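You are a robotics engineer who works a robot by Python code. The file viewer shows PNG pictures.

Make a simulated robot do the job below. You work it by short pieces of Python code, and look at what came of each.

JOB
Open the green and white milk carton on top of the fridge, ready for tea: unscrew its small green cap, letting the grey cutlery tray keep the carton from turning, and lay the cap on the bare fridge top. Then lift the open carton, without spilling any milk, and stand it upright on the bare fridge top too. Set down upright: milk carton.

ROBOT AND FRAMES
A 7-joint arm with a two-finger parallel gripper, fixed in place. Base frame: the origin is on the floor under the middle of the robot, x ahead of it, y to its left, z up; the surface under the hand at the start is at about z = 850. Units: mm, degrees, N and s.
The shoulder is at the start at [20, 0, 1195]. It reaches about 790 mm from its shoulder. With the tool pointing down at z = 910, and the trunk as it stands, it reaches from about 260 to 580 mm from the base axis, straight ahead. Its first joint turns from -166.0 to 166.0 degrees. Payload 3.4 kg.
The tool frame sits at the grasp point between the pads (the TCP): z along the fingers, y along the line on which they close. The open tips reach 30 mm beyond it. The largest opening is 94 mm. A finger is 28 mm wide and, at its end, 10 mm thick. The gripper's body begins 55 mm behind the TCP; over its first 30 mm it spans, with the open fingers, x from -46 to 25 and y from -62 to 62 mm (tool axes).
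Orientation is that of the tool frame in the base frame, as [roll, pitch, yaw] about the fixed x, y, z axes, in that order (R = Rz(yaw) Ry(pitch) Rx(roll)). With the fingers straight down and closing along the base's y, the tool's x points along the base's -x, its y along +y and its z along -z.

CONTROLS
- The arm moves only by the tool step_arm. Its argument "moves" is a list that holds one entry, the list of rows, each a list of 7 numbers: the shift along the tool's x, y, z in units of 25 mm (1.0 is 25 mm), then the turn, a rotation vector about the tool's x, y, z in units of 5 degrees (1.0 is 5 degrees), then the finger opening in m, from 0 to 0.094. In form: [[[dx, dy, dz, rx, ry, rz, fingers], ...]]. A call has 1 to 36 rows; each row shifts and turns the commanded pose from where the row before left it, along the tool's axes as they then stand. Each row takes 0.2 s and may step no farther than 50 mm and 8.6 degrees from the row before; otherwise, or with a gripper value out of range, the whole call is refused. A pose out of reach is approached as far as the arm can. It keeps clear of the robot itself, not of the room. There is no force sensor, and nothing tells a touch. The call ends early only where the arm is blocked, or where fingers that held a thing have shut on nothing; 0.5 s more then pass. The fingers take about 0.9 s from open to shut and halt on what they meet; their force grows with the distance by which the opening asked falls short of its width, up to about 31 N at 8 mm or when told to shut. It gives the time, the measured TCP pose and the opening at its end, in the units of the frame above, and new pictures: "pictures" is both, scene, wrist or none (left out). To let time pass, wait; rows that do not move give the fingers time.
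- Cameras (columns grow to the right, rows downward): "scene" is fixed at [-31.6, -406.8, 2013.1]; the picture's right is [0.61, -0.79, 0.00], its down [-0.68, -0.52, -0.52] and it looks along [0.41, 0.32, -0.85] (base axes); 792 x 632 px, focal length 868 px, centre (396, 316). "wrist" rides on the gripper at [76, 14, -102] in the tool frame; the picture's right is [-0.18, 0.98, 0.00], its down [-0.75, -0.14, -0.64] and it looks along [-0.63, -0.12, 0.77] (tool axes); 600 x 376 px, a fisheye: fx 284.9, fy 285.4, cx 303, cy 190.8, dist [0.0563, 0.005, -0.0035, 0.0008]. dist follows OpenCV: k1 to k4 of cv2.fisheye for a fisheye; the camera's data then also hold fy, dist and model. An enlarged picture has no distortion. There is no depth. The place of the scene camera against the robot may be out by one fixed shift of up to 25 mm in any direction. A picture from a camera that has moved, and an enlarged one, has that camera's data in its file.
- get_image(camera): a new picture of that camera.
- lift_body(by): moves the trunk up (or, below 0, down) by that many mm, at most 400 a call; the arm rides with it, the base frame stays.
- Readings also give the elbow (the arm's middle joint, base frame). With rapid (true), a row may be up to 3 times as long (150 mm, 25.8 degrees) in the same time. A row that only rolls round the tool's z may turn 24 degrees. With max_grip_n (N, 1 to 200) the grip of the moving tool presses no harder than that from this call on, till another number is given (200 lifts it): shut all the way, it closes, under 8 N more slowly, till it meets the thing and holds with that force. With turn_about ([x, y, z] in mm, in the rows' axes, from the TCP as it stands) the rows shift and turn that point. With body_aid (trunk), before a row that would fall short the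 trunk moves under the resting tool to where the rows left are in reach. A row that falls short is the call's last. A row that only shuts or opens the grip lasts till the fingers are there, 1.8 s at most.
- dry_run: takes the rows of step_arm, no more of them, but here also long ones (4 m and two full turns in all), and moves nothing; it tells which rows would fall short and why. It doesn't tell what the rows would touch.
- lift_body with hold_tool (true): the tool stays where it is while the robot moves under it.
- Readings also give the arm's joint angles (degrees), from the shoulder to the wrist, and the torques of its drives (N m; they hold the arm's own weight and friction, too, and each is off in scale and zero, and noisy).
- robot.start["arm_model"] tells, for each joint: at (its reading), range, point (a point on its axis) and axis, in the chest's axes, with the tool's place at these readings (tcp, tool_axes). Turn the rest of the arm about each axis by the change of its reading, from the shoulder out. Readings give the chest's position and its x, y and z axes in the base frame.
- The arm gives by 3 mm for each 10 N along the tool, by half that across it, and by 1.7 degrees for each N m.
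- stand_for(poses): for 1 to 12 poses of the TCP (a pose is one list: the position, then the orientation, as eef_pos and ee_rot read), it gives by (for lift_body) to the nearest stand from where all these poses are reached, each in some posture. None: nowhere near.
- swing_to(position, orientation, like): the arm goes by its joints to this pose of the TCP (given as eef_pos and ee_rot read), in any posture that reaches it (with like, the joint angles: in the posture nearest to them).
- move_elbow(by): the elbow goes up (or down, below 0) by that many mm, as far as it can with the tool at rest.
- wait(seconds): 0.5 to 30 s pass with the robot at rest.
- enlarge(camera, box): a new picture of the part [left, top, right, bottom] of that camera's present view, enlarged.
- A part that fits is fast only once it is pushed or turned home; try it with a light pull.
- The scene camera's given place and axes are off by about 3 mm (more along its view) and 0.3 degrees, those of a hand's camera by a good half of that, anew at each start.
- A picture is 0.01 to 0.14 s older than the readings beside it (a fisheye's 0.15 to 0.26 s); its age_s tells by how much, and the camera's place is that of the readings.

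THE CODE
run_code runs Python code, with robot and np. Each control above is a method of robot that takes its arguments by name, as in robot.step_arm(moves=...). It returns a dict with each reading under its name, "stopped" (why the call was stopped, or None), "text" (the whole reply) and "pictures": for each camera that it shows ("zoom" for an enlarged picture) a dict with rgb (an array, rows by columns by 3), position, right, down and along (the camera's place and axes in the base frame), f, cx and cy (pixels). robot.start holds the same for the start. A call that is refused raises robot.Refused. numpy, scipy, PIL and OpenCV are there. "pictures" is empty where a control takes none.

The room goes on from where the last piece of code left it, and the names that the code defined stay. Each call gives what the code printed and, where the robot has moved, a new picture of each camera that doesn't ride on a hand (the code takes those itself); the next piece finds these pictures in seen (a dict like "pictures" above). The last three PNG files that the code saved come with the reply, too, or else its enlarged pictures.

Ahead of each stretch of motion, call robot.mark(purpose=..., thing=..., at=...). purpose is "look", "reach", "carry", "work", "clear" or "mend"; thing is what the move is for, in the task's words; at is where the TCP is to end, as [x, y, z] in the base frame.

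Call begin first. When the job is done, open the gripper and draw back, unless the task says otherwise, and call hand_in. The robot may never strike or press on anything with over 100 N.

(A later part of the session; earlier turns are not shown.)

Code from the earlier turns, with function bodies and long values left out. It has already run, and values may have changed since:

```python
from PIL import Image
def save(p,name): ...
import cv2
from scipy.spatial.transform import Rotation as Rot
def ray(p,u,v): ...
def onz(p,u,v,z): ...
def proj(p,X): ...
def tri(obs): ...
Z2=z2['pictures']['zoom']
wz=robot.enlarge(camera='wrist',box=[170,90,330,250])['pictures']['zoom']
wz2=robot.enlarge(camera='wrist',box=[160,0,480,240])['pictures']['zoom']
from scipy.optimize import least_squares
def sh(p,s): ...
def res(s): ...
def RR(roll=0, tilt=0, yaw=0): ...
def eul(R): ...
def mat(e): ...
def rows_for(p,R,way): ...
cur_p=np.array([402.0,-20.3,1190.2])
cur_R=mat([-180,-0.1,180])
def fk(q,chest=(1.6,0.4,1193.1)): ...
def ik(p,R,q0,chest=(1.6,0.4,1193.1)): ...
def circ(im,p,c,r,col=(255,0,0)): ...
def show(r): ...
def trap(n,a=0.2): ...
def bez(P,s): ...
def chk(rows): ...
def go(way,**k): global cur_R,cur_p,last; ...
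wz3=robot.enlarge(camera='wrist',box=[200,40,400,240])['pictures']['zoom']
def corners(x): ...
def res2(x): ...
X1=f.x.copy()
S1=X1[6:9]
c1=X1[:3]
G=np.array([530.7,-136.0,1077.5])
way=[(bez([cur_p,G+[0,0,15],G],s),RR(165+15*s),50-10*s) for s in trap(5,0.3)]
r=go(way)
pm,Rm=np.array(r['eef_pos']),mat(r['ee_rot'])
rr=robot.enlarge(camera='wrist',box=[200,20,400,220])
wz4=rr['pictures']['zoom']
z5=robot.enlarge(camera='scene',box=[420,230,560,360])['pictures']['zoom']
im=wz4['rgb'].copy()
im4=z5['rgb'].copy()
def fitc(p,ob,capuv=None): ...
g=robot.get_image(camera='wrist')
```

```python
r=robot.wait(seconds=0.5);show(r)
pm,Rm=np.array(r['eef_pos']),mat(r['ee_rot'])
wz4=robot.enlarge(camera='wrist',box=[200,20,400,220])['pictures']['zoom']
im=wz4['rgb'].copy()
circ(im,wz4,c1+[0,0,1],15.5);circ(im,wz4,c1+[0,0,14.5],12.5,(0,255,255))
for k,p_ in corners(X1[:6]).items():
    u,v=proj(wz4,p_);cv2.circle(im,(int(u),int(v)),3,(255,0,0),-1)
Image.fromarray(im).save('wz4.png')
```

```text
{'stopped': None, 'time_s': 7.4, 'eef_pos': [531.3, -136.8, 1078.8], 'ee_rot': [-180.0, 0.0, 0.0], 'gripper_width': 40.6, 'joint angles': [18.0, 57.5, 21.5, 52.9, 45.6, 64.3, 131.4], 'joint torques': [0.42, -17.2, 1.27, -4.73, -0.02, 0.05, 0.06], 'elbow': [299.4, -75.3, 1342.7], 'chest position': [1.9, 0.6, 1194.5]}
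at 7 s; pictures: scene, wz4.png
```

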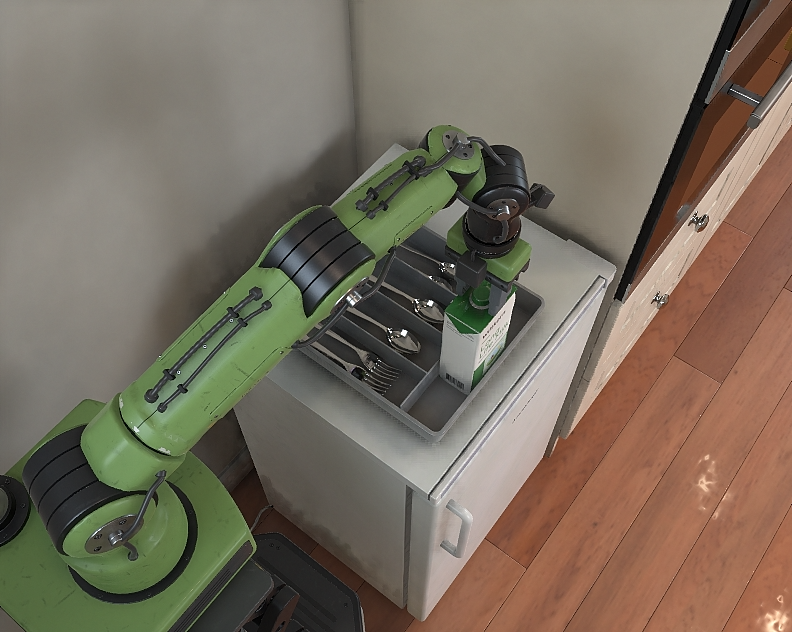

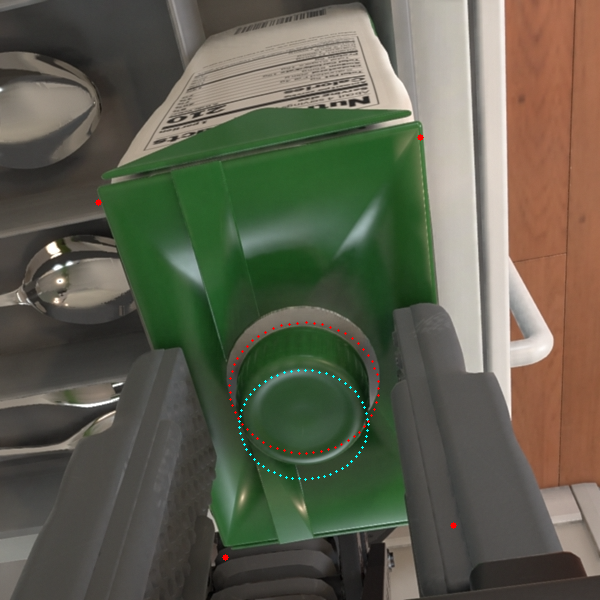

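```python
print(fitc(wz4,{'pp':(98,186),'pm':(422,121),'mp':(222,547)},(303,409)))
print({k:v for k,v in wz4.items() if k!='rgb'})
print(Rm.T@(wz4['position']-pm))
z5=robot.enlarge(camera='scene',box=[420,230,560,360])['pictures']['zoom']
im4=z5['rgb'].copy()
for dy in (-20.3,-30.3,20.3,30.3):
  for dx in (-14,14):
    u,v=proj(sh(z5,S1),pm+Rm@[dx,dy,30]);cv2.circle(im4,(int(u),int(v)),1,(255,255,0),-1)
Image.fromarray(im4[200:520,160:560]).resize((1000,800),Image.LANCZOS).save('z5.png')
for k,o in {'pp':[(wz3,167,25),(wz4,98,186)],'pm':[(wz3,457,50),(wz4,422,121)],'mp':[(wz3,181,394),(wz4,222,547)],'cap':[(wz3,299,273),(wz4,303,409)]}.items(): print(k,tri(o))
for k,o in {'pp':[(wz,348,494),(wz4,98,186)],'pm':[(wz,203,514),(wz4,422,121)],'mp':[(wz,269,303),(wz4,222,547)],'cap':[(wz,224,443),(wz4,303,409)]}.items(): print(k,tri(o))
```

```text
(array([ 532.83, -136.42, 1042.96,   -0.37]), array([ 0.79, -1.53, -0.87, -0.38,  1.3 , -1.32, -0.87,  3.16]))
{'position': array([ 607.9, -151.8, 1181. ]), 'right': array([-0.18, -0.98,  0.  ]), 'down': array([-0.75,  0.14,  0.64]), 'along': array([-0.63,  0.12, -0.77]), 'f': 739.1, 'cx': 309.6, 'cy': 516.8, 'age_s': 0.216}
[  76.6   15.  -102.2]
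pp (array([ 573.48, -105.53, 1034.5 ]), [1.1, 1.1])
pm (array([ 572.5 , -166.95, 1030.17]), [0.9, 0.9])
mp (array([ 480.95, -105.3 , 1035.17]), [1.2, 1.2])
cap (array([ 526.  , -135.96, 1046.63]), [1.0, 1.0])
pp (array([ 575.67, -110.1 , 1043.64]), [2.1, 2.1])
pm (array([ 575.6 , -166.82, 1043.22]), [1.7, 1.7])
mp (array([ 488.16, -109.45, 1043.49]), [2.4, 2.4])
cap (array([ 531.55, -138.3 , 1055.91]), [2.0, 2.0])
at 7 s; pictures: z5.png
```

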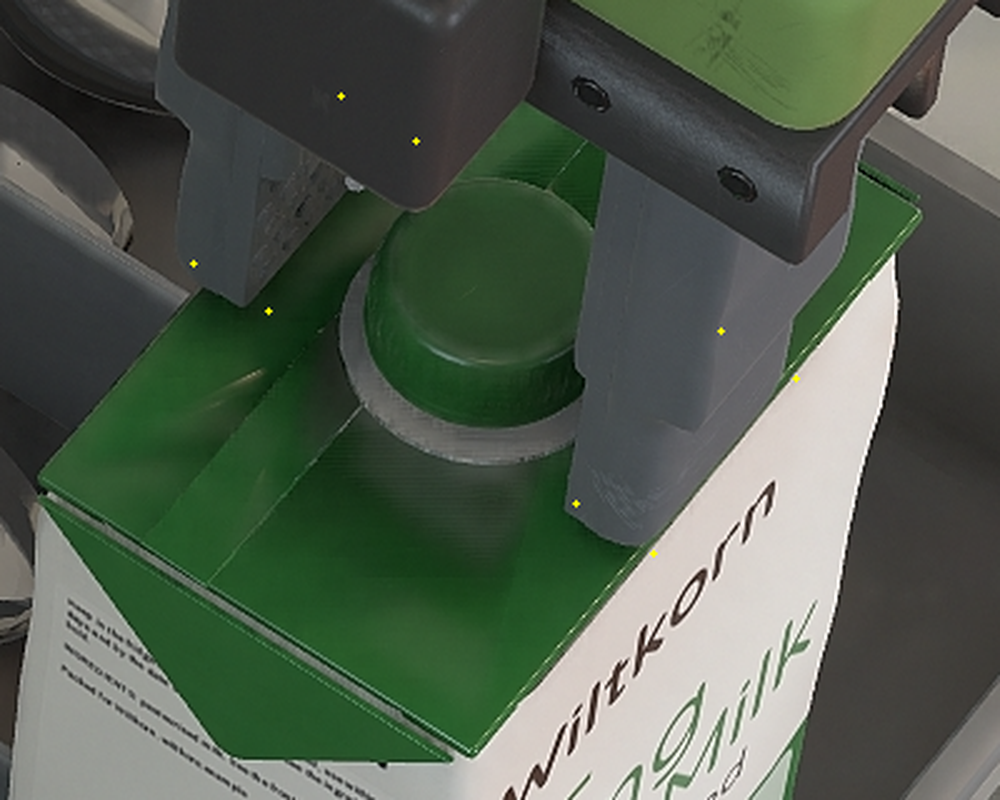

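```python
G=G+[0,0,-1.3]
robot.mark(purpose='work',thing='small green cap',at=list(G))
r=go([(G,RR(180),34),(G,RR(180),0)])
wz5=robot.enlarge(camera='wrist',box=[200,20,400,220])['pictures']['zoom'];save(wz5,'wz5.png')
if 20<r['gripper_width']<29:
    a=180;way=[]
    for d in (3,5,6,8,10,12,10,6):
        a-=d;way.append((G+[0,0,(180-a)/360*2.5],RR(a),0))
    r=go(way)
    wz6=robot.enlarge(camera='wrist',box=[200,20,400,220])['pictures']['zoom'];save(wz6,'wz6.png')
    z6=robot.enlarge(camera='scene',box=[400,250,560,410])['pictures']['zoom'];save(z6,'z6.png')
```

```text
(2, np.float64(1.2999999999999545), np.float64(0.0))
{'stopped': None, 'time_s': 8.1, 'eef_pos': [528.7, -137.8, 1078.4], 'ee_rot': [-180.0, 0.1, -0.1], 'gripper_width': 25.8, 'joint angles': [18.2, 57.4, 21.8, 53.3, 45.7, 64.0, 131.4], 'joint torques': [-0.37, -17.38, 1.56, -5.51, -0.13, 0.15, 0.1], 'elbow': [299.5, -81.6, 1339.1], 'chest position': [2.0, 0.3, 1194.4]}
cmd [ 530.7 -136.  1076.2] [180.   0.   0.]
(8, np.float64(0.08333333333348492), np.float64(11.999999999999996))
{'stopped': None, 'time_s': 10.2, 'eef_pos': [531.0, -138.3, 1077.6], 'ee_rot': [179.6, 0.4, 60.2], 'gripper_width': 25.9, 'joint angles': [17.1, 53.9, 11.2, 60.2, 22.2, 64.4, 89.2], 'joint torques': [-1.16, -15.51, 1.1, -4.31, -0.03, 0.93, 0.06], 'elbow': [290.2, -74.5, 1355.9], 'chest position': [2.2, 0.3, 1194.4]}
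cmd [ 530.7  -136.   1076.62] [180.   0.  60.]
at 10 s; pictures: scene, wz5.png, wz6.png, z6.png
```

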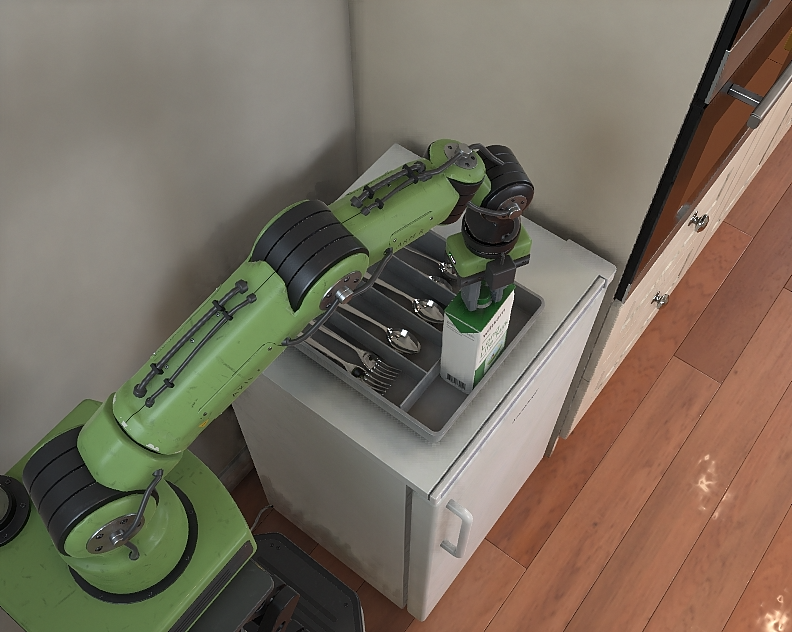

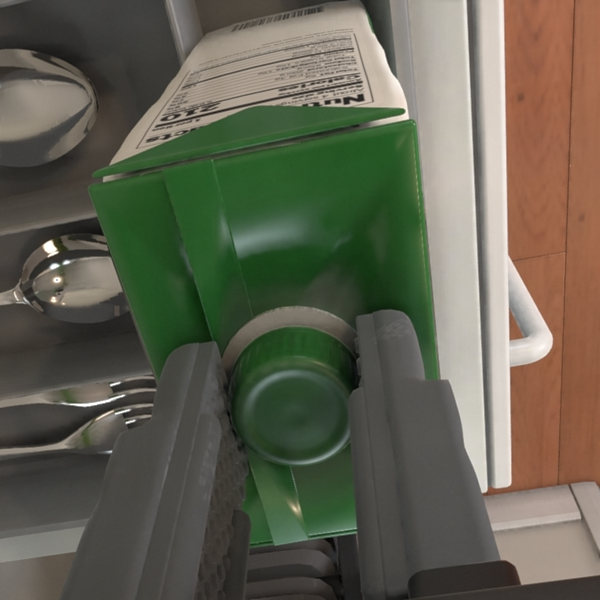

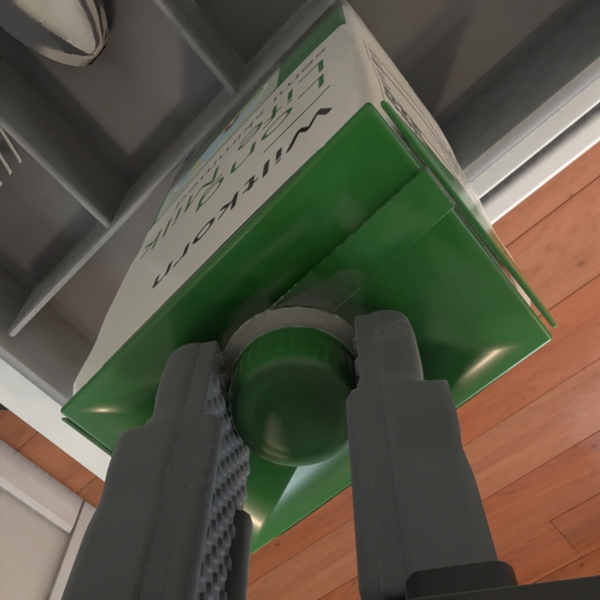

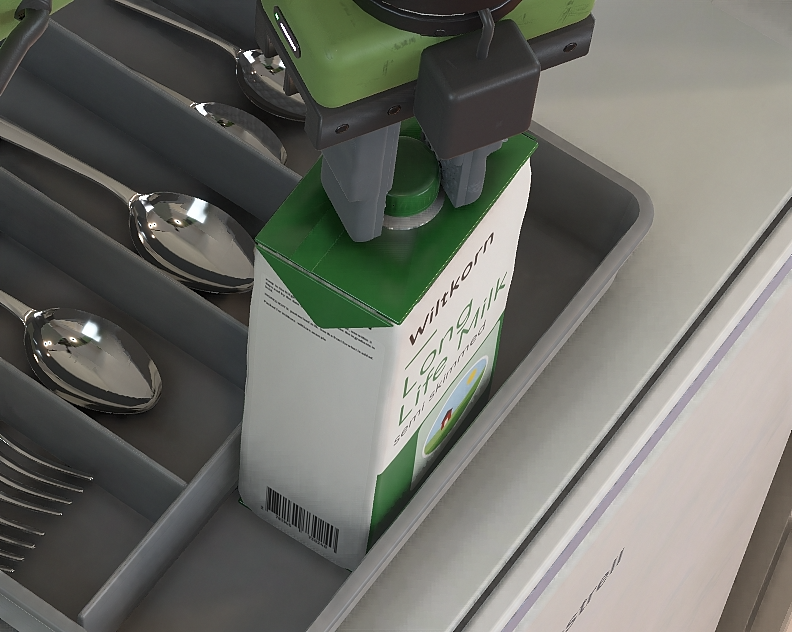

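```python
a0=120;a1=-195
p0=cur_p.copy()
way=[(p0+np.array([-0.6,-0.7,0])*min(1,s*3)+[0,0,2.6*s],RR(a0+(a1-a0)*s),0) for s in trap(19,0.13)]
print(robot.dry_run(moves=[rows_for(cur_p,cur_R,way)])['text'])
robot.mark(purpose='work',thing='small green cap',at=list(way[-1][0]))
r=go(way)
wz7=robot.enlarge(camera='wrist',box=[200,20,400,220])['pictures']['zoom'];save(wz7,'wz7.png')
z7=robot.enlarge(camera='scene',box=[400,250,560,410])['pictures']['zoom'];save(z7,'z7.png')
```

```text
every row is in reach
(19, np.float64(0.22841035153905445), np.float64(18.95371498172962))
{'stopped': None, 'time_s': 15.0, 'eef_pos': [527.6, -138.4, 1080.3], 'ee_rot': [179.8, -0.1, 14.8], 'gripper_width': 25.9, 'joint angles': [21.2, 70.3, -10.1, 21.8, -77.1, 80.3, -142.4], 'joint torques': [-0.36, -17.79, 0.85, -3.95, -0.05, 0.2, 0.08], 'elbow': [311.0, -118.6, 1269.5], 'chest position': [2.2, 0.2, 1194.8]}
cmd [ 530.1  -136.7  1079.22] [180.   0.  15.]
at 15 s; pictures: scene, wz7.png, z7.png
```

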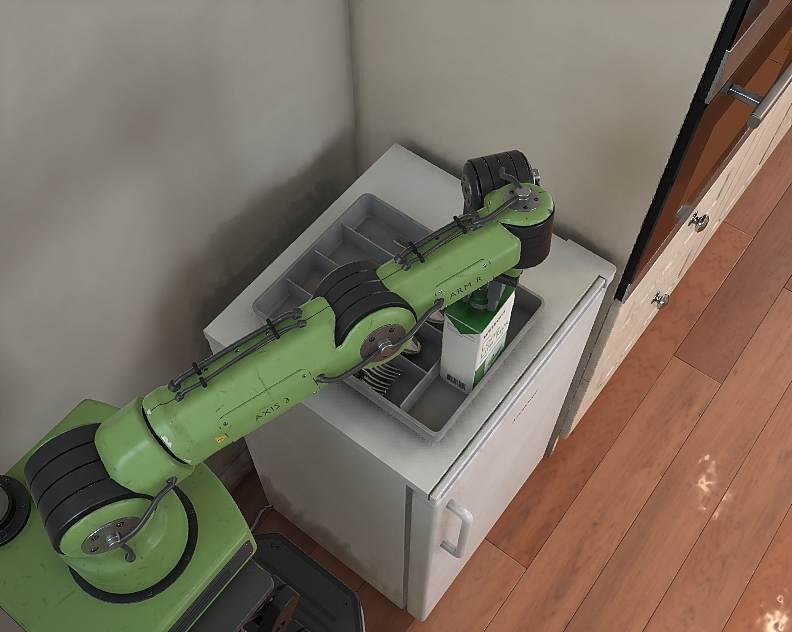

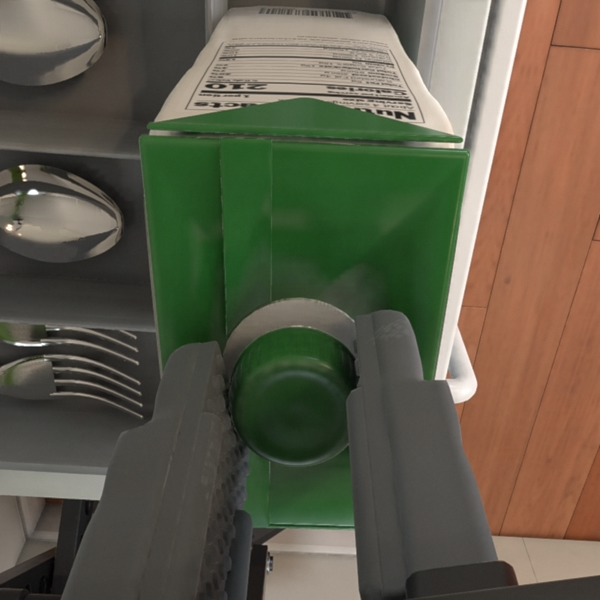

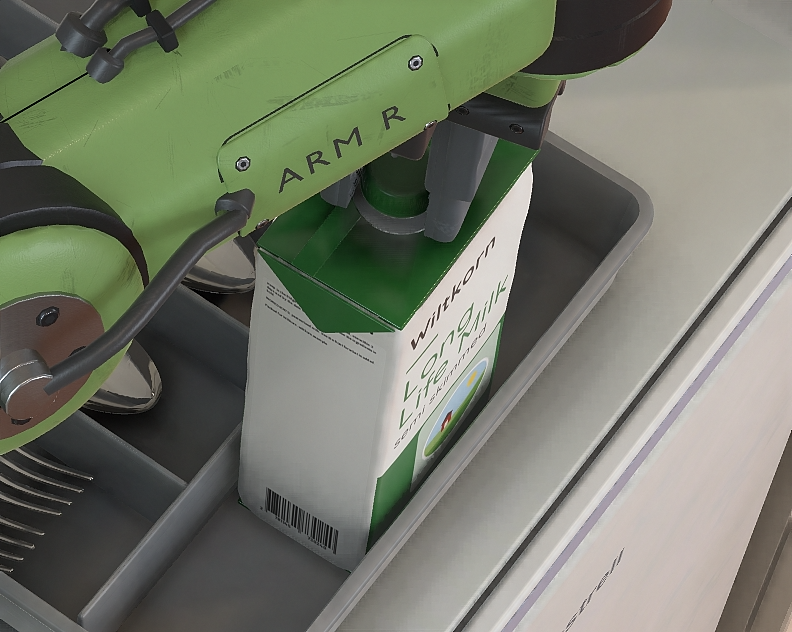

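```python
p0=cur_p.copy()
robot.mark(purpose='work',thing='small green cap',at=list(p0+[0,0,8]))
r=go([(p0+[0,0,d],RR(-195),0) for d in (1.5,4,6.5,8)])
wz8=robot.enlarge(camera='wrist',box=[200,20,400,220])['pictures']['zoom'];save(wz8,'wz8.png')
z8=robot.enlarge(camera='scene',box=[400,250,560,410])['pictures']['zoom'];save(z8,'z8.png')
```

```text
(4, np.float64(2.5), np.float64(0.0))
{'stopped': None, 'time_s': 16.1, 'eef_pos': [528.8, -138.3, 1089.7], 'ee_rot': [179.8, 0.0, 14.8], 'gripper_width': 25.9, 'joint angles': [21.3, 69.0, -8.8, 23.3, -74.6, 81.6, -144.7], 'joint torques': [0.42, -17.76, 0.27, -4.86, -0.13, -0.05, 0.16], 'elbow': [310.0, -118.3, 1276.7], 'chest position': [2.0, 0.3, 1194.8]}
cmd [ 530.1  -136.7  1087.22] [180.   0.  15.]
at 16 s; pictures: scene, wz8.png, z8.png
```

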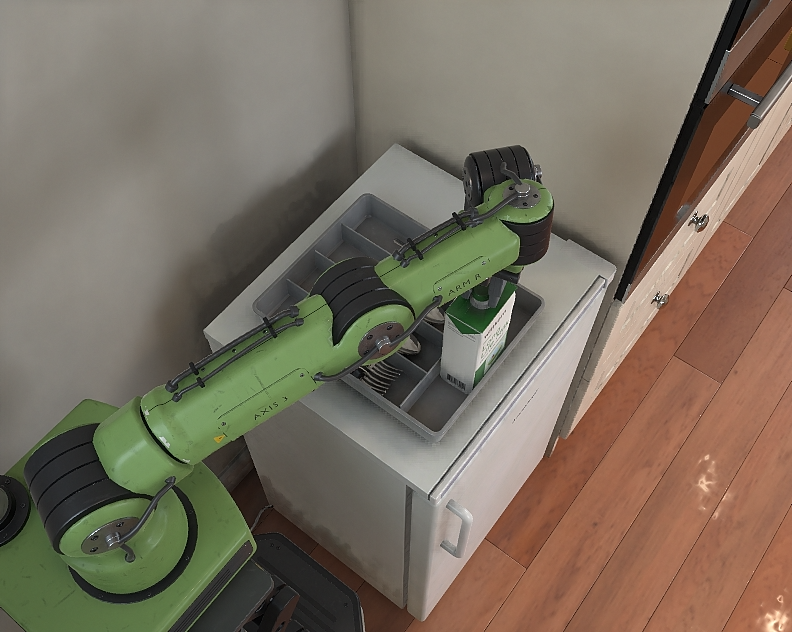

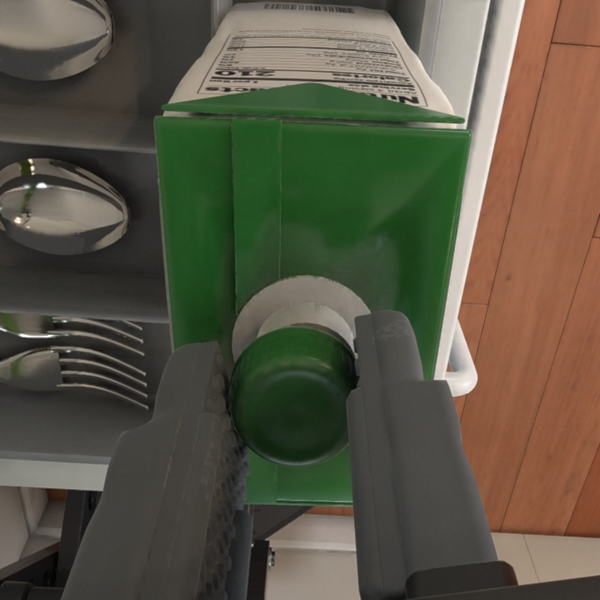

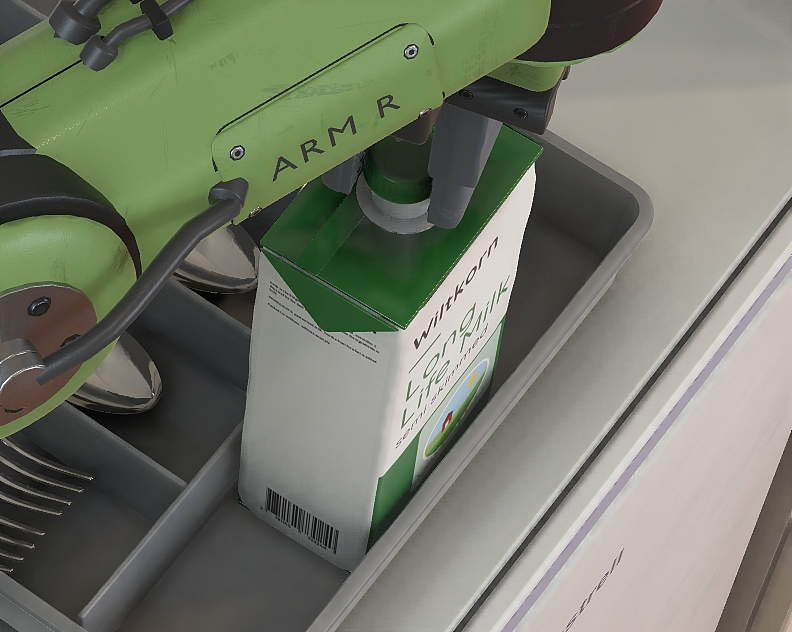

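```python
def onx(p,u,v,x):
    o,d=ray(p,u,v); return o+d*(x-o[0])/d[0]
print('edge from above',[onz(wz2,u,v,850) for u,v in [(38,152),(300,88),(570,22)]])
print('edge from wz8',[onx(wz8,u,v,330) for u,v in [(5,485),(100,489)]],'wz7',[onx(wz7,u,v,330) for u,v in [(5,495),(98,499)]],'wz3',[onx(wz3,u,v,330) for u,v in [(192,417),(388,429)]])
print('scene',[onx(sh(Z2,S1),u,v,330) for u,v in [(70,333),(422,588)]])
print('rim from above',[onz(wz2,u,v,895) for u,v in [(100,224),(300,181),(490,139)]])
print('rim wz8',[onx(wz8,u,v,390) for u,v in [(5,458),(100,461)]])
CP=np.array([359,-105,892.])
p0=cur_p.copy()
def path1(s):
    return bez([p0,p0+[0,0,70],[430,-125,1180],[359,-105,1120],[359,-105,1020],CP],s)
ss=np.linspace(0,1,400);pp=np.array([path1(s) for s in ss]);L=np.r_[0,np.cumsum(np.linalg.norm(np.diff(pp,axis=0),axis=1))];print(L[-1])
n=30;sl=trap(n,0.2);sr=np.r_[0,trap(26,0.1),1,1,1]
way=[(path1(np.interp(sl[i]*L[-1],L,ss)),RR(-195+195*sr[i]),0) for i in range(n)]
for i,w_ in enumerate(way): print(w_[0],round(-195+195*sr[i]))
rows=rows_for(cur_p,cur_R,way);print(chk(rows),robot.dry_run(moves=[rows])['text'])
```

```text
edge from above [array([ 330.52, -206.53,  850.  ]), array([330.09,  24.09, 850.  ]), array([329.68, 227.86, 850.  ])]
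edge from wz8 [array([330.  ,  25.79, 845.66]), array([330.  , -29.13, 844.62])] wz7 [array([330.  ,  22.88, 844.54]), array([330.  , -30.34, 843.6 ])] wz3 [array([330.  , -83.54, 847.54]), array([ 330.  , -201.89,  847.2 ])]
scene [array([330.  , 231.94, 850.36]), array([ 330.  , -201.26,  854.48])]
rim from above [array([ 387.31, -160.21,  895.  ]), array([387.34,  13.74, 895.  ]), array([386.6, 161.4, 895. ])]
rim wz8 [array([390.  ,  -2.22, 900.04]), array([390.  , -46.96, 898.21])]
397.82724533382003
[ 530.08 -136.7  1088.6 ] -195
[ 529.85 -136.67 1092.73] -193
[ 528.78 -136.54 1099.55] -189
[ 525.86 -136.17 1108.75] -181
[ 519.71 -135.36 1119.49] -172
[ 509.11 -133.86 1130.2 ] -164
[ 494.84 -131.73 1138.25] -156
[ 479.03 -129.2  1142.39] -147
[ 462.72 -126.45 1142.78] -139
[ 446.71 -123.61 1139.7 ] -131
[ 431.63 -120.8  1133.5 ] -122
[ 417.91 -118.12 1124.63] -114
[ 405.83 -115.67 1113.56] -106
[ 395.51 -113.5  1100.8 ] -98
[ 386.89 -111.63 1086.77] -89
[ 379.85 -110.05 1071.86] -81
[ 374.21 -108.75 1056.33] -73
[ 369.78 -107.7  1040.4 ] -64
[ 366.37 -106.88 1024.2 ] -56
[ 363.81 -106.24 1007.83] -48
[ 361.96 -105.78  991.37] -39
[ 360.68 -105.45  974.85] -31
[ 359.84 -105.23  958.29] -23
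[ 359.35 -105.09  941.73] -14
[ 359.11 -105.03  926.53] -6
[ 359.03 -105.01  914.1 ] -2
[ 359.01 -105.    904.43] 0
[ 359.   -105.    897.53] 0
[ 359.   -105.    893.38] 0
[ 359. -105.  892.] 0
(30, np.float64(16.57612180133917), np.float64(8.311475409836092)) every row is in reach
at 16 s; pictures: scene
```

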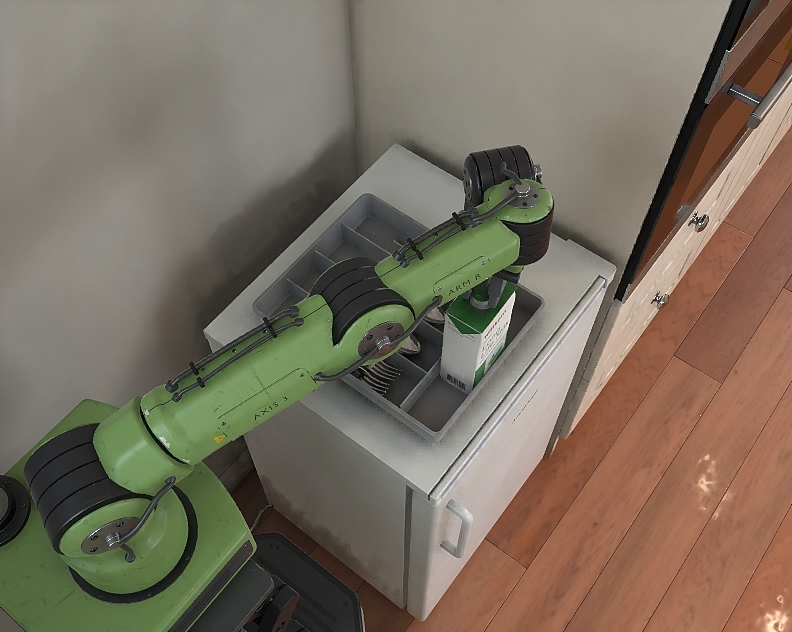

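```python
def arc(Pts,n,a=0.2):
    ss=np.linspace(0,1,400);pp=np.array([bez(Pts,s) for s in ss]);L=np.r_[0,np.cumsum(np.linalg.norm(np.diff(pp,axis=0),axis=1))]
    return [bez(Pts,np.interp(s*L[-1],L,ss)) for s in trap(n,a)]
pts=arc([p0,p0+[0,0,55],[440,-125,1130],[359,-105,1100],[359,-105,1020],CP],29,0.2)
sr=np.r_[0,trap(26,0.1),1,1]
way=[(pts[i],RR(-195+195*sr[i]),0) for i in range(29)]
print(np.array(pts)[:16].round())
d=robot.dry_run(moves=[rows_for(cur_p,cur_R,way)])['text'];print(d)
assert d.startswith('every')
robot.mark(purpose='carry',thing='small green cap',at=[359,-105,881])
r=go(way)
wz9=robot.enlarge(camera='wrist',box=[150,0,450,240])['pictures']['zoom'];save(wz9,'wz9.png')
z9=robot.enlarge(camera='scene',box=[300,340,460,490])['pictures']['zoom'];save(z9,'z9.png')
z10=robot.enlarge(camera='scene',box=[400,250,560,410])['pictures']['zoom'];save(z10,'z10.png')
```

```text
[[ 530. -137. 1089.]
 [ 530. -137. 1093.]
 [ 528. -136. 1099.]
 [ 523. -136. 1107.]
 [ 514. -134. 1114.]
 [ 500. -132. 1119.]
 [ 485. -130. 1120.]
 [ 470. -127. 1119.]
 [ 455. -124. 1116.]
 [ 441. -122. 1110.]
 [ 427. -119. 1103.]
 [ 414. -117. 1095.]
 [ 403. -114. 1085.]
 [ 393. -112. 1073.]
 [ 384. -111. 1060.]
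 [ 377. -109. 1047.]]
every row is in reach
(29, np.float64(15.518203611525353), np.float64(8.311475409836092))
{'stopped': None, 'time_s': 23.0, 'eef_pos': [358.2, -106.6, 892.7], 'ee_rot': [180.0, 0.1, -179.9], 'gripper_width': 25.9, 'joint angles': [-9.1, 65.7, -46.3, 116.0, -41.5, 5.1, -9.6], 'joint torques': [0.56, -12.84, -3.79, -1.14, 0.0, 0.18, 0.13], 'elbow': [319.9, 25.9, 1306.0], 'chest position': [1.5, 0.9, 1194.4]}
cmd [ 359. -105.  892.] [180.   0. 180.]
at 23 s; pictures: scene, wz9.png, z9.png, z10.png
```

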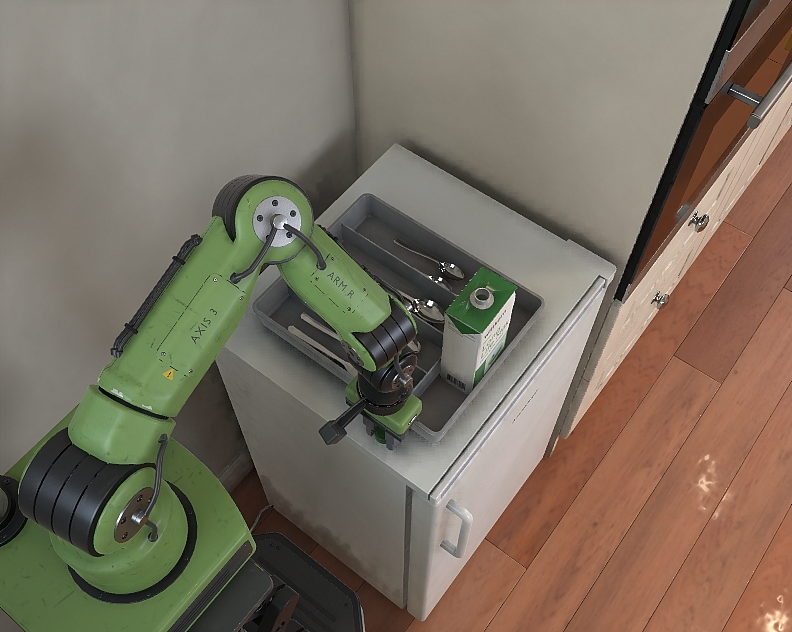

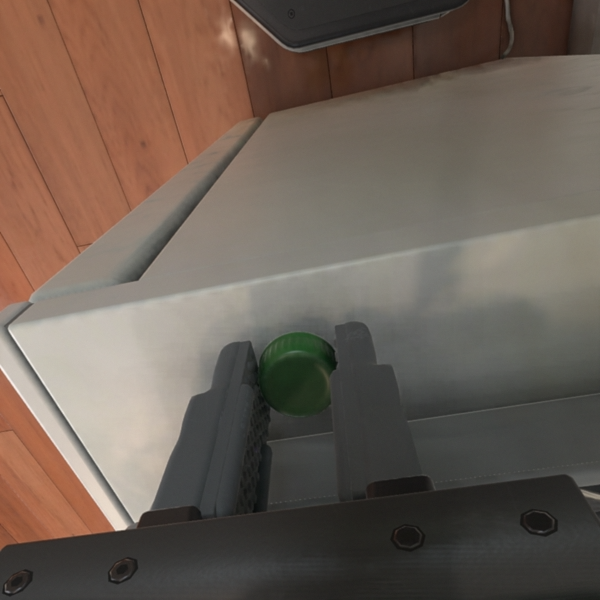

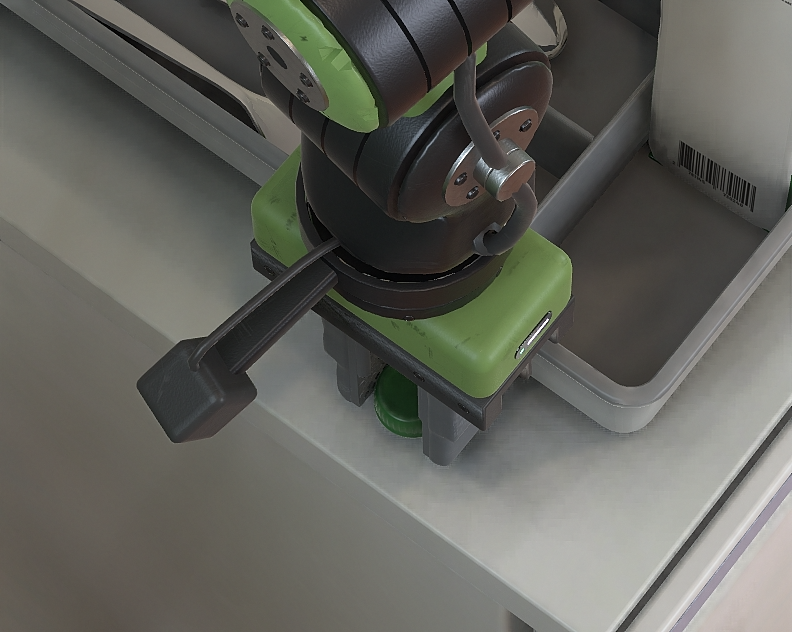

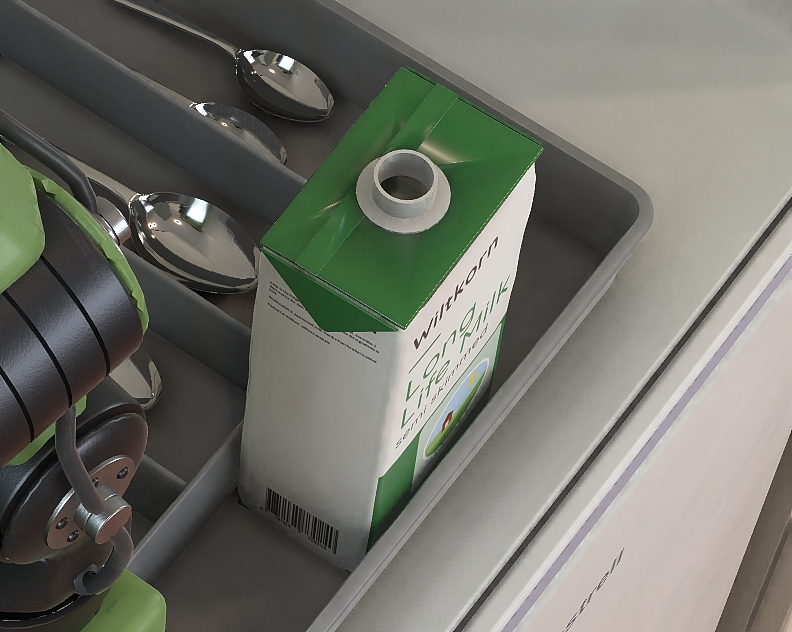

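```python
for x in (329,331,333):
    print(x,[onx(wz9,u,v,x)[2].round(1) for u,v in [(12,326),(300,272),(595,216)]],[onx(wz8,u,v,x)[2].round(1) for u,v in [(5,485),(100,489)]],[onx(wz3,u,v,x)[2].round(1) for u,v in [(192,417),(388,429)]])
print(tri([(wz9,9,326),(wz2,38,152),(wz3,391,429),(sh(Z2,S1),422,588)]))
Z10=sh(z10,S1)
P2=[onz(Z10,u,v,1045) for u,v in [(260,244),(402,66),(542,148),(403,330)]];print(P2,np.mean(P2,0))
d=P2[1]-P2[0]+P2[2]-P2[3];print(np.degrees(np.arctan2(d[1],d[0])))
print('bottom',onx(Z10,238,500,P2[0][0]))
```

```text
329 [np.float64(857.4), np.float64(858.2), np.float64(858.2)] [np.float64(844.4), np.float64(843.4)] [np.float64(846.2), np.float64(845.9)]
331 [np.float64(851.4), np.float64(852.2), np.float64(852.3)] [np.float64(846.9), np.float64(845.9)] [np.float64(848.9), np.float64(848.5)]
333 [np.float64(845.4), np.float64(846.2), np.float64(846.3)] [np.float64(849.4), np.float64(848.4)] [np.float64(851.5), np.float64(851.2)]
(array([ 331.16, -203.08,  851.87]), [0.5, 2.5, 2.0, 2.3])
[array([ 485.71, -110.07, 1045.  ]), array([ 574.14, -106.51, 1045.  ]), array([ 575.32, -163.5 , 1045.  ]), array([ 487.48, -166.87, 1045.  ])] [ 530.66 -136.74 1045.  ]
2.2489942875616635
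bottom [ 485.71 -110.84  860.75]
at 23 s; pictures: none, as the robot has not moved
```

```python
p0=cur_p.copy();CD=np.array([360.5,-105,880.0])
robot.mark(purpose='carry',thing='small green cap',at=list(CD))
r=go([(p0+(CD-p0)*s,RR(0),0) for s in (0.25,0.6,0.87,1)])
robot.mark(purpose='clear',thing='small green cap',at=[360,-105,950])
r=go([(CD,RR(0),42)])
wz9=robot.enlarge(camera='wrist',box=[200,20,400,220])['pictures']['zoom'];save(wz9,'wz9.png')
z9=robot.enlarge(camera='scene',box=[330,390,440,480])['pictures']['zoom'];save(z9,'z9.png')
zb2=robot.enlarge(camera='scene',box=[340,130,630,370])['pictures']['zoom'];save(zb2,'zb2.png')
```

```text
(4, np.float64(4.232685317856781), np.float64(0.0))
{'stopped': None, 'time_s': 24.2, 'eef_pos': [359.5, -104.4, 881.4], 'ee_rot': [180.0, 0.1, -179.9], 'gripper_width': 25.9, 'joint angles': [-8.6, 67.6, -45.2, 114.9, -41.2, 3.9, -8.8], 'joint torques': [0.52, -13.31, -3.45, -1.23, 0.02, 0.04, 0.09], 'elbow': [326.3, 22.4, 1295.3], 'chest position': [1.5, 0.9, 1194.4]}
cmd [ 360.5 -105.   880. ] [180.   0. 180.]
(1, np.float64(0.0), np.float64(0.0))
{'stopped': None, 'time_s': 25.0, 'eef_pos': [359.6, -104.6, 881.3], 'ee_rot': [180.0, 0.1, 180.0], 'gripper_width': 42.0, 'joint angles': [-8.6, 67.6, -45.2, 114.8, -41.2, 4.0, -8.8], 'joint torques': [0.06, -13.45, -4.0, -1.49, 0.0, 0.1, 0.16], 'elbow': [326.3, 22.4, 1295.3], 'chest position': [1.5, 0.9, 1194.4]}
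cmd [ 360.5 -105.   880. ] [180.   0. 180.]
at 25 s; pictures: scene, wz9.png, z9.png, zb2.png
```

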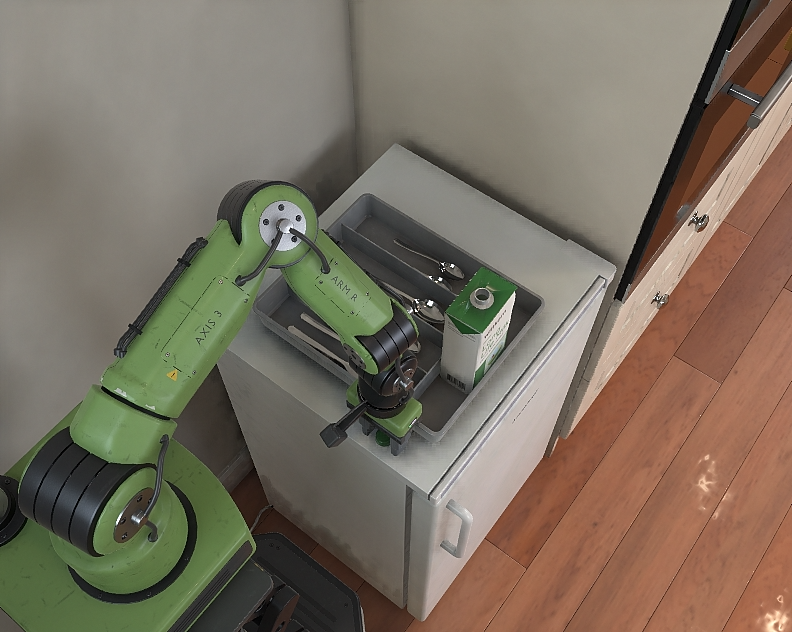

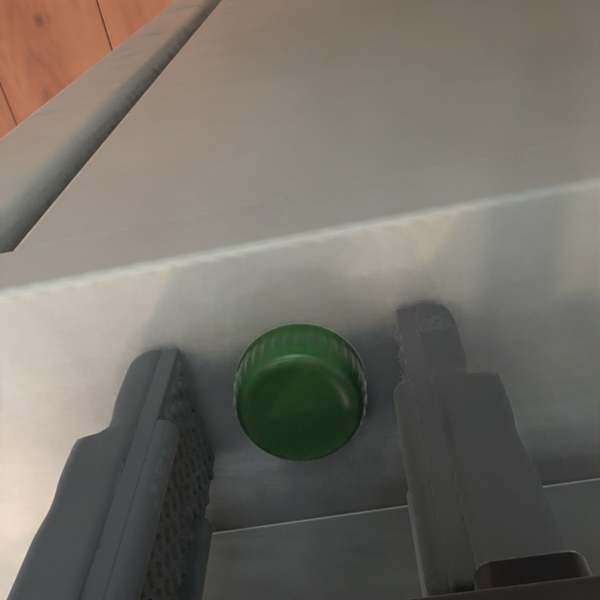

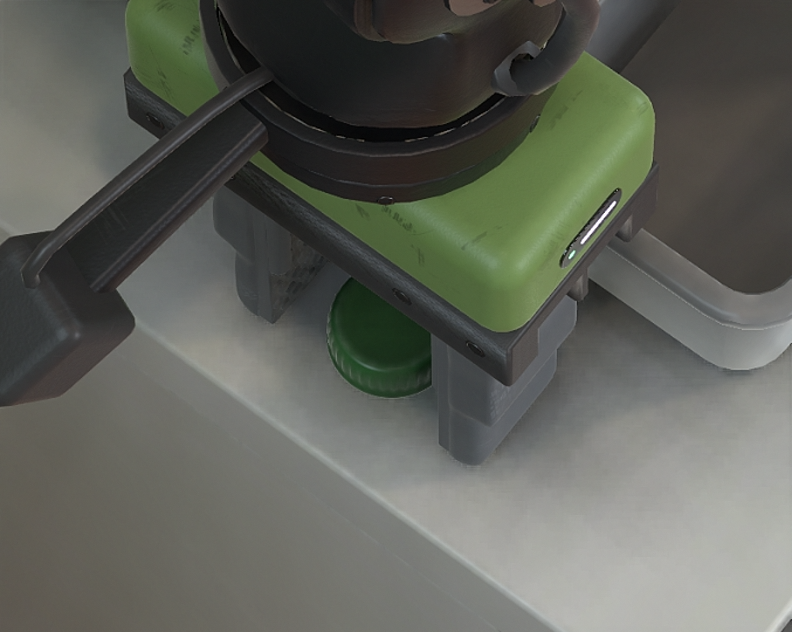

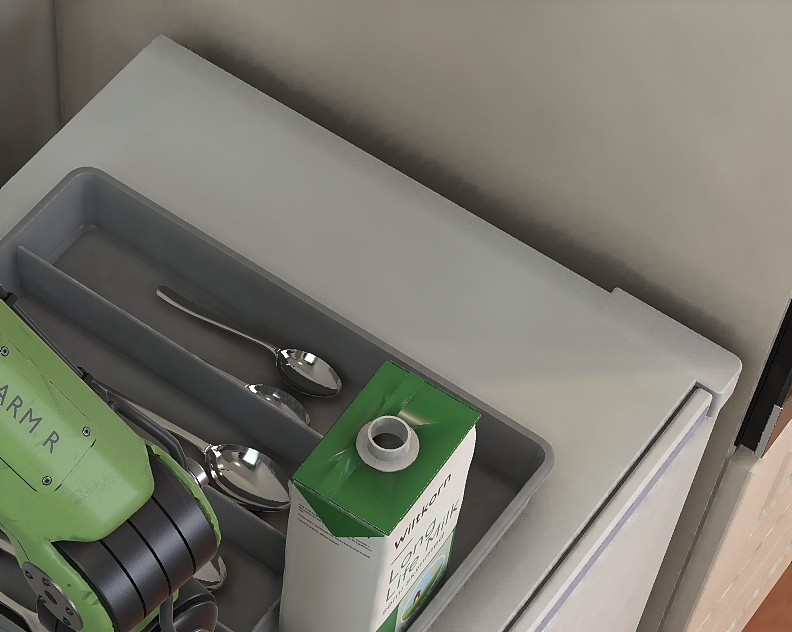

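```python
ZB=sh(zb2,S1)
print('far rim',[onz(ZB,u,v,897) for u,v in [(105,172),(300,290),(535,434)]])
print('far edge',[onz(ZB,u,v,850) for u,v in [(161,35),(400,172),(606,293)]],'hinge',onz(ZB,592,318,850))
TILT=65;YAW=2.25
CC=np.array([530.7,-136.7,1045.]);Rc=Rot.from_euler('z',YAW,degrees=True).as_matrix()
GP=CC+Rc@[-3,0,-25]+[0.5,1.0,-1.0]
RG=RR(0,TILT,YAW)
def boxpts(x,y,z,n=7):
    return np.array([[a,b,c_] for a in np.linspace(*x,n) for b in np.linspace(*y,n) for c_ in np.linspace(*z,n)])
def handpts(g):
    return {'f':np.vstack([boxpts((-14,14),(s*g/2,s*(g/2+14)),(-55,30)) for s in (1,-1)]),'b':boxpts((-46,25),(-62,62),(-110,-55),15),'c':boxpts((55,100),(-5,35),(-125,-85),4)}
def dbox(P,c,h,R=np.eye(3)):
    q=np.abs((P-c)@R)-h;return (np.linalg.norm(np.maximum(q,0),axis=1)+np.minimum(q.max(1),0)).min()
def clear(p,R,g):
    o={}
    for k,P in handpts(g).items():
        P=P@R.T+p;o[k]=(round(dbox(P,CC-[0,0,96],[44,29.5,96],Rc)),round(dbox(P,np.array([532,0,874]),[145,180,24])))
    return o
p0=cur_p.copy()
n=20
pts=arc([p0,p0+[0,0,90],[345,-130,1040],GP-150*RG[:,2],GP-70*RG[:,2],GP],n,0.25)
st=np.r_[0,0,0,trap(13,0.25),1,1,1,1]
gs=np.interp(np.arange(n),[0,2,10,n],[42,42,94,94])
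way=[(pts[i],RR(0,TILT*st[i],YAW*st[i]),gs[i]) for i in range(n)]
for i,w_ in enumerate(way): print(w_[0].round(),round(TILT*st[i]),(w_[0]-205*w_[1][:,2]).round(),clear(*w_))
PL=np.array([739,-80,1016.])
rest=[(GP+[0,0,70],RG,94),(PL+[0,0,73],RG,94),(PL,RG,94)]
rows=rows_for(cur_p,cur_R,way+rest);print(chk(rows[:n]),robot.dry_run(moves=[rows])['text'])
```

```text
far rim [array([676.1 , 164.19, 897.  ]), array([676.41,  13.23, 897.  ]), array([ 675.7 , -156.52,  897.  ])]
far edge [array([822.99, 232.95, 850.  ]), array([823.73,  35.75, 850.  ]), array([ 822.36, -123.2 ,  850.  ])] hinge [ 800.39 -126.53  850.  ]
[ 360. -105.  882.] 0 [ 360. -105. 1087.] {'f': (112, 13), 'b': (79, 39), 'c': (180, 107)}
[ 360. -105.  888.] 0 [ 360. -105. 1093.] {'f': (112, 13), 'b': (79, 45), 'c': (180, 111)}
[ 360. -105.  899.] 0 [ 360. -105. 1104.] {'f': (112, 13), 'b': (79, 56), 'c': (180, 119)}
[ 360. -106.  914.] 1 [ 356. -106. 1119.] {'f': (112, 13), 'b': (81, 71), 'c': (182, 130)}
[ 359. -108.  933.] 4 [ 345. -108. 1137.] {'f': (111, 13), 'b': (84, 92), 'c': (187, 146)}
[ 359. -111.  954.] 9 [ 327. -111. 1156.] {'f': (109, 30), 'b': (90, 114), 'c': (194, 162)}
[ 361. -115.  975.] 16 [ 305. -115. 1172.] {'f': (105, 51), 'b': (96, 136), 'c': (201, 176)}
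[ 364. -119.  995.] 23 [ 285. -120. 1184.] {'f': (99, 68), 'b': (102, 153), 'c': (206, 188)}
[ 370. -124. 1015.] 29 [ 270. -125. 1194.] {'f': (90, 85), 'b': (110, 166), 'c': (206, 196)}
[ 381. -128. 1032.] 36 [ 261. -131. 1198.] {'f': (77, 102), 'b': (116, 174), 'c': (201, 197)}
[ 397. -133. 1044.] 42 [ 259. -136. 1196.] {'f': (60, 115), 'b': (116, 176), 'c': (188, 186)}
[ 417. -135. 1050.] 49 [ 263. -140. 1184.] {'f': (40, 122), 'b': (110, 171), 'c': (170, 165)}
[ 439. -137. 1050.] 56 [ 269. -143. 1165.] {'f': (21, 123), 'b': (97, 162), 'c': (149, 139)}
[ 459. -137. 1046.] 61 [ 280. -144. 1146.] {'f': (15, 121), 'b': (79, 153), 'c': (128, 114)}
[ 480. -137. 1040.] 64 [ 296. -144. 1130.] {'f': (16, 116), 'b': (59, 143), 'c': (108, 93)}
[ 497. -137. 1033.] 65 [ 312. -144. 1120.] {'f': (16, 110), 'b': (40, 135), 'c': (90, 81)}
[ 511. -136. 1027.] 65 [ 325. -144. 1114.] {'f': (17, 104), 'b': (25, 130), 'c': (76, 74)}
[ 521. -136. 1023.] 65 [ 335. -143. 1109.] {'f': (17, 99), 'b': (15, 125), 'c': (66, 70)}
[ 526. -136. 1020.] 65 [ 341. -143. 1107.] {'f': (17, 97), 'b': (9, 122), 'c': (61, 67)}
[ 528. -136. 1019.] 65 [ 343. -143. 1106.] {'f': (17, 96), 'b': (6, 122), 'c': (59, 66)}
(20, np.float64(21.168266762816767), np.float64(6.657523856233024)) every row is in reach
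at 25 s; pictures: scene
```

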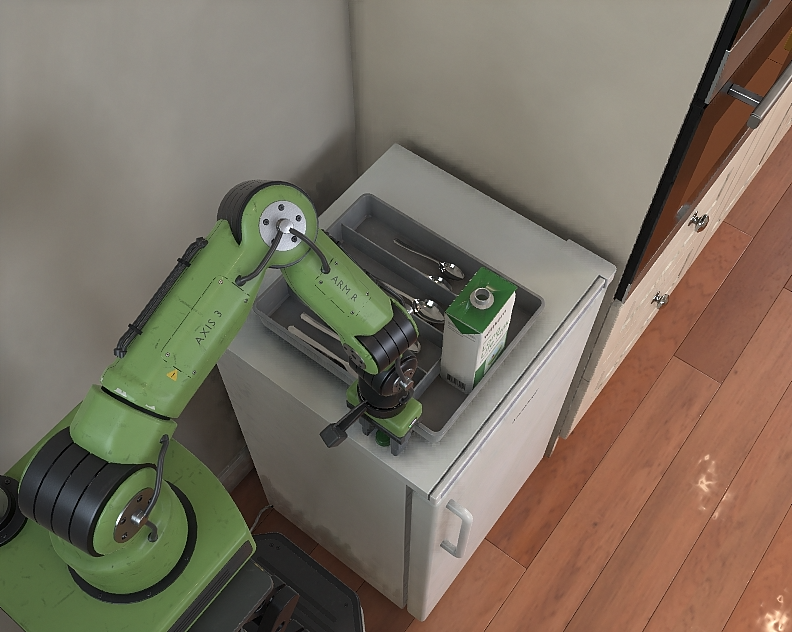

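```python
GP=GP+[-1,0,0]
pts=arc([p0,p0+[0,0,85],[375,-138,1020],GP-115*RG[:,2],GP-55*RG[:,2],GP],n,0.25)
gs=np.interp(np.arange(n),[0,1,7,n],[42,42,94,94])
way=[(pts[i],RR(0,TILT*st[i],YAW*st[i]),gs[i]) for i in range(n)]
cl=[clear(*w_) for w_ in way];print([(c_['f'],c_['b'][0]) for c_ in cl])
d=robot.dry_run(moves=[rows_for(cur_p,cur_R,way+rest)])['text'];print(d)
assert d.startswith('every') and min(min(c_['f']) for c_ in cl)>=10
robot.mark(purpose='reach',thing='milk carton',at=list(GP))
r=go(way,pictures='wrist');save(r['pictures']['wrist'],'w2.png')
T_empty=r['joint torques']
z11=robot.enlarge(camera='scene',box=[400,250,560,410])['pictures']['zoom'];save(z11,'z11.png')
```

```text
[((112, 12), 79), ((112, 12), 79), ((112, 12), 79), ((111, 11), 79), ((108, 8), 81), ((102, 21), 83), ((95, 39), 86), ((86, 52), 88), ((76, 68), 91), ((63, 83), 94), ((48, 97), 96), ((31, 107), 94), ((17, 114), 87), ((16, 115), 72), ((16, 113), 55), ((16, 108), 38), ((16, 103), 25), ((16, 99), 15), ((16, 96), 9), ((16, 96), 7)]
every row is in reach
Traceback (most recent call last):
  File "code22", line 8, in <module>
    assert d.startswith('every') and min(min(c_['f']) for c_ in cl)>=10
           ^^^^^^^^^^^^^^^^^^^^^^^^^^^^^^^^^^^^^^^^^^^^^^^^^^^^^^^^^^^^
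AssertionError
at 25 s; pictures: scene
```

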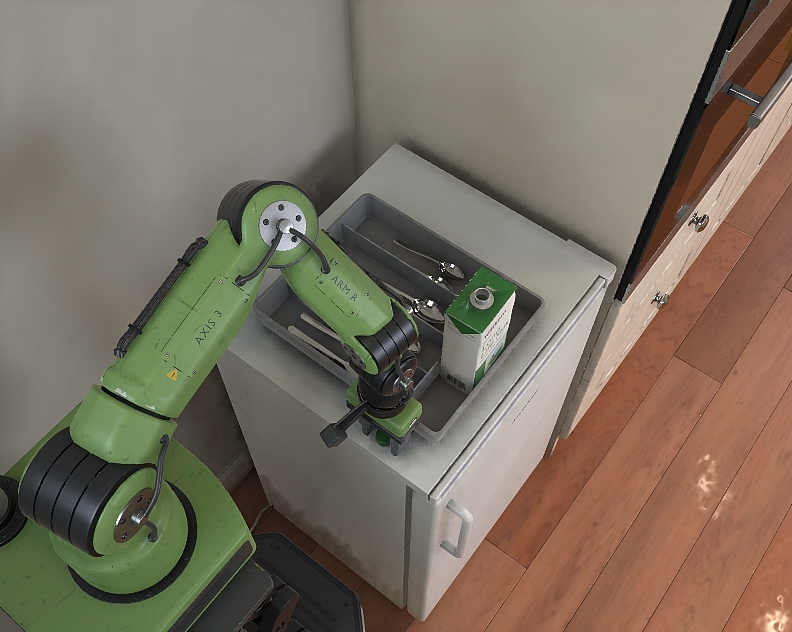

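```python
pts=arc([p0,p0+[0,0,88],[358,-136,1025],GP-118*RG[:,2],GP-55*RG[:,2],GP],n,0.25)
way=[(pts[i],RR(0,TILT*st[i],YAW*st[i]),gs[i]) for i in range(n)]
cl=[clear(*w_) for w_ in way];print([(c_['f'],c_['b'][0]) for c_ in cl])
d=robot.dry_run(moves=[rows_for(cur_p,cur_R,way+rest)])['text'];print(d)
assert d.startswith('every') and min(min(c_['f']) for c_ in cl)>=9
robot.mark(purpose='reach',thing='milk carton',at=list(GP))
r=go(way,pictures='wrist');save(r['pictures']['wrist'],'w2.png')
T_empty=r['joint torques']
z11=robot.enlarge(camera='scene',box=[400,250,560,410])['pictures']['zoom'];save(z11,'z11.png')
```

```text
[((112, 13), 79), ((112, 13), 79), ((112, 12), 79), ((111, 12), 80), ((109, 10), 82), ((106, 24), 86), ((100, 42), 91), ((92, 57), 94), ((81, 72), 98), ((68, 88), 101), ((51, 101), 101), ((34, 110), 98), ((18, 115), 89), ((15, 116), 74), ((16, 113), 56), ((16, 108), 39), ((16, 103), 25), ((16, 99), 15), ((16, 96), 9), ((16, 96), 7)]
every row is in reach
(20, np.float64(19.645909521287983), np.float64(6.657523856233024))
{'stopped': None, 'time_s': 29.5, 'eef_pos': [526.2, -135.6, 1021.0], 'ee_rot': [-179.9, 65.1, -177.8], 'gripper_width': 94.0, 'joint angles': [18.8, 59.1, -21.6, 116.3, -61.0, -47.1, -47.7], 'joint torques': [0.0, -14.59, -1.72, -2.32, -1.12, -0.68, 0.09], 'elbow': [292.4, -105.6, 1332.3], 'chest position': [1.5, 0.3, 1194.1]}
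cmd [ 527.2  -135.82 1019.  ] [ 180.     65.   -177.75]
at 29 s; pictures: scene, w2.png, z11.png
```

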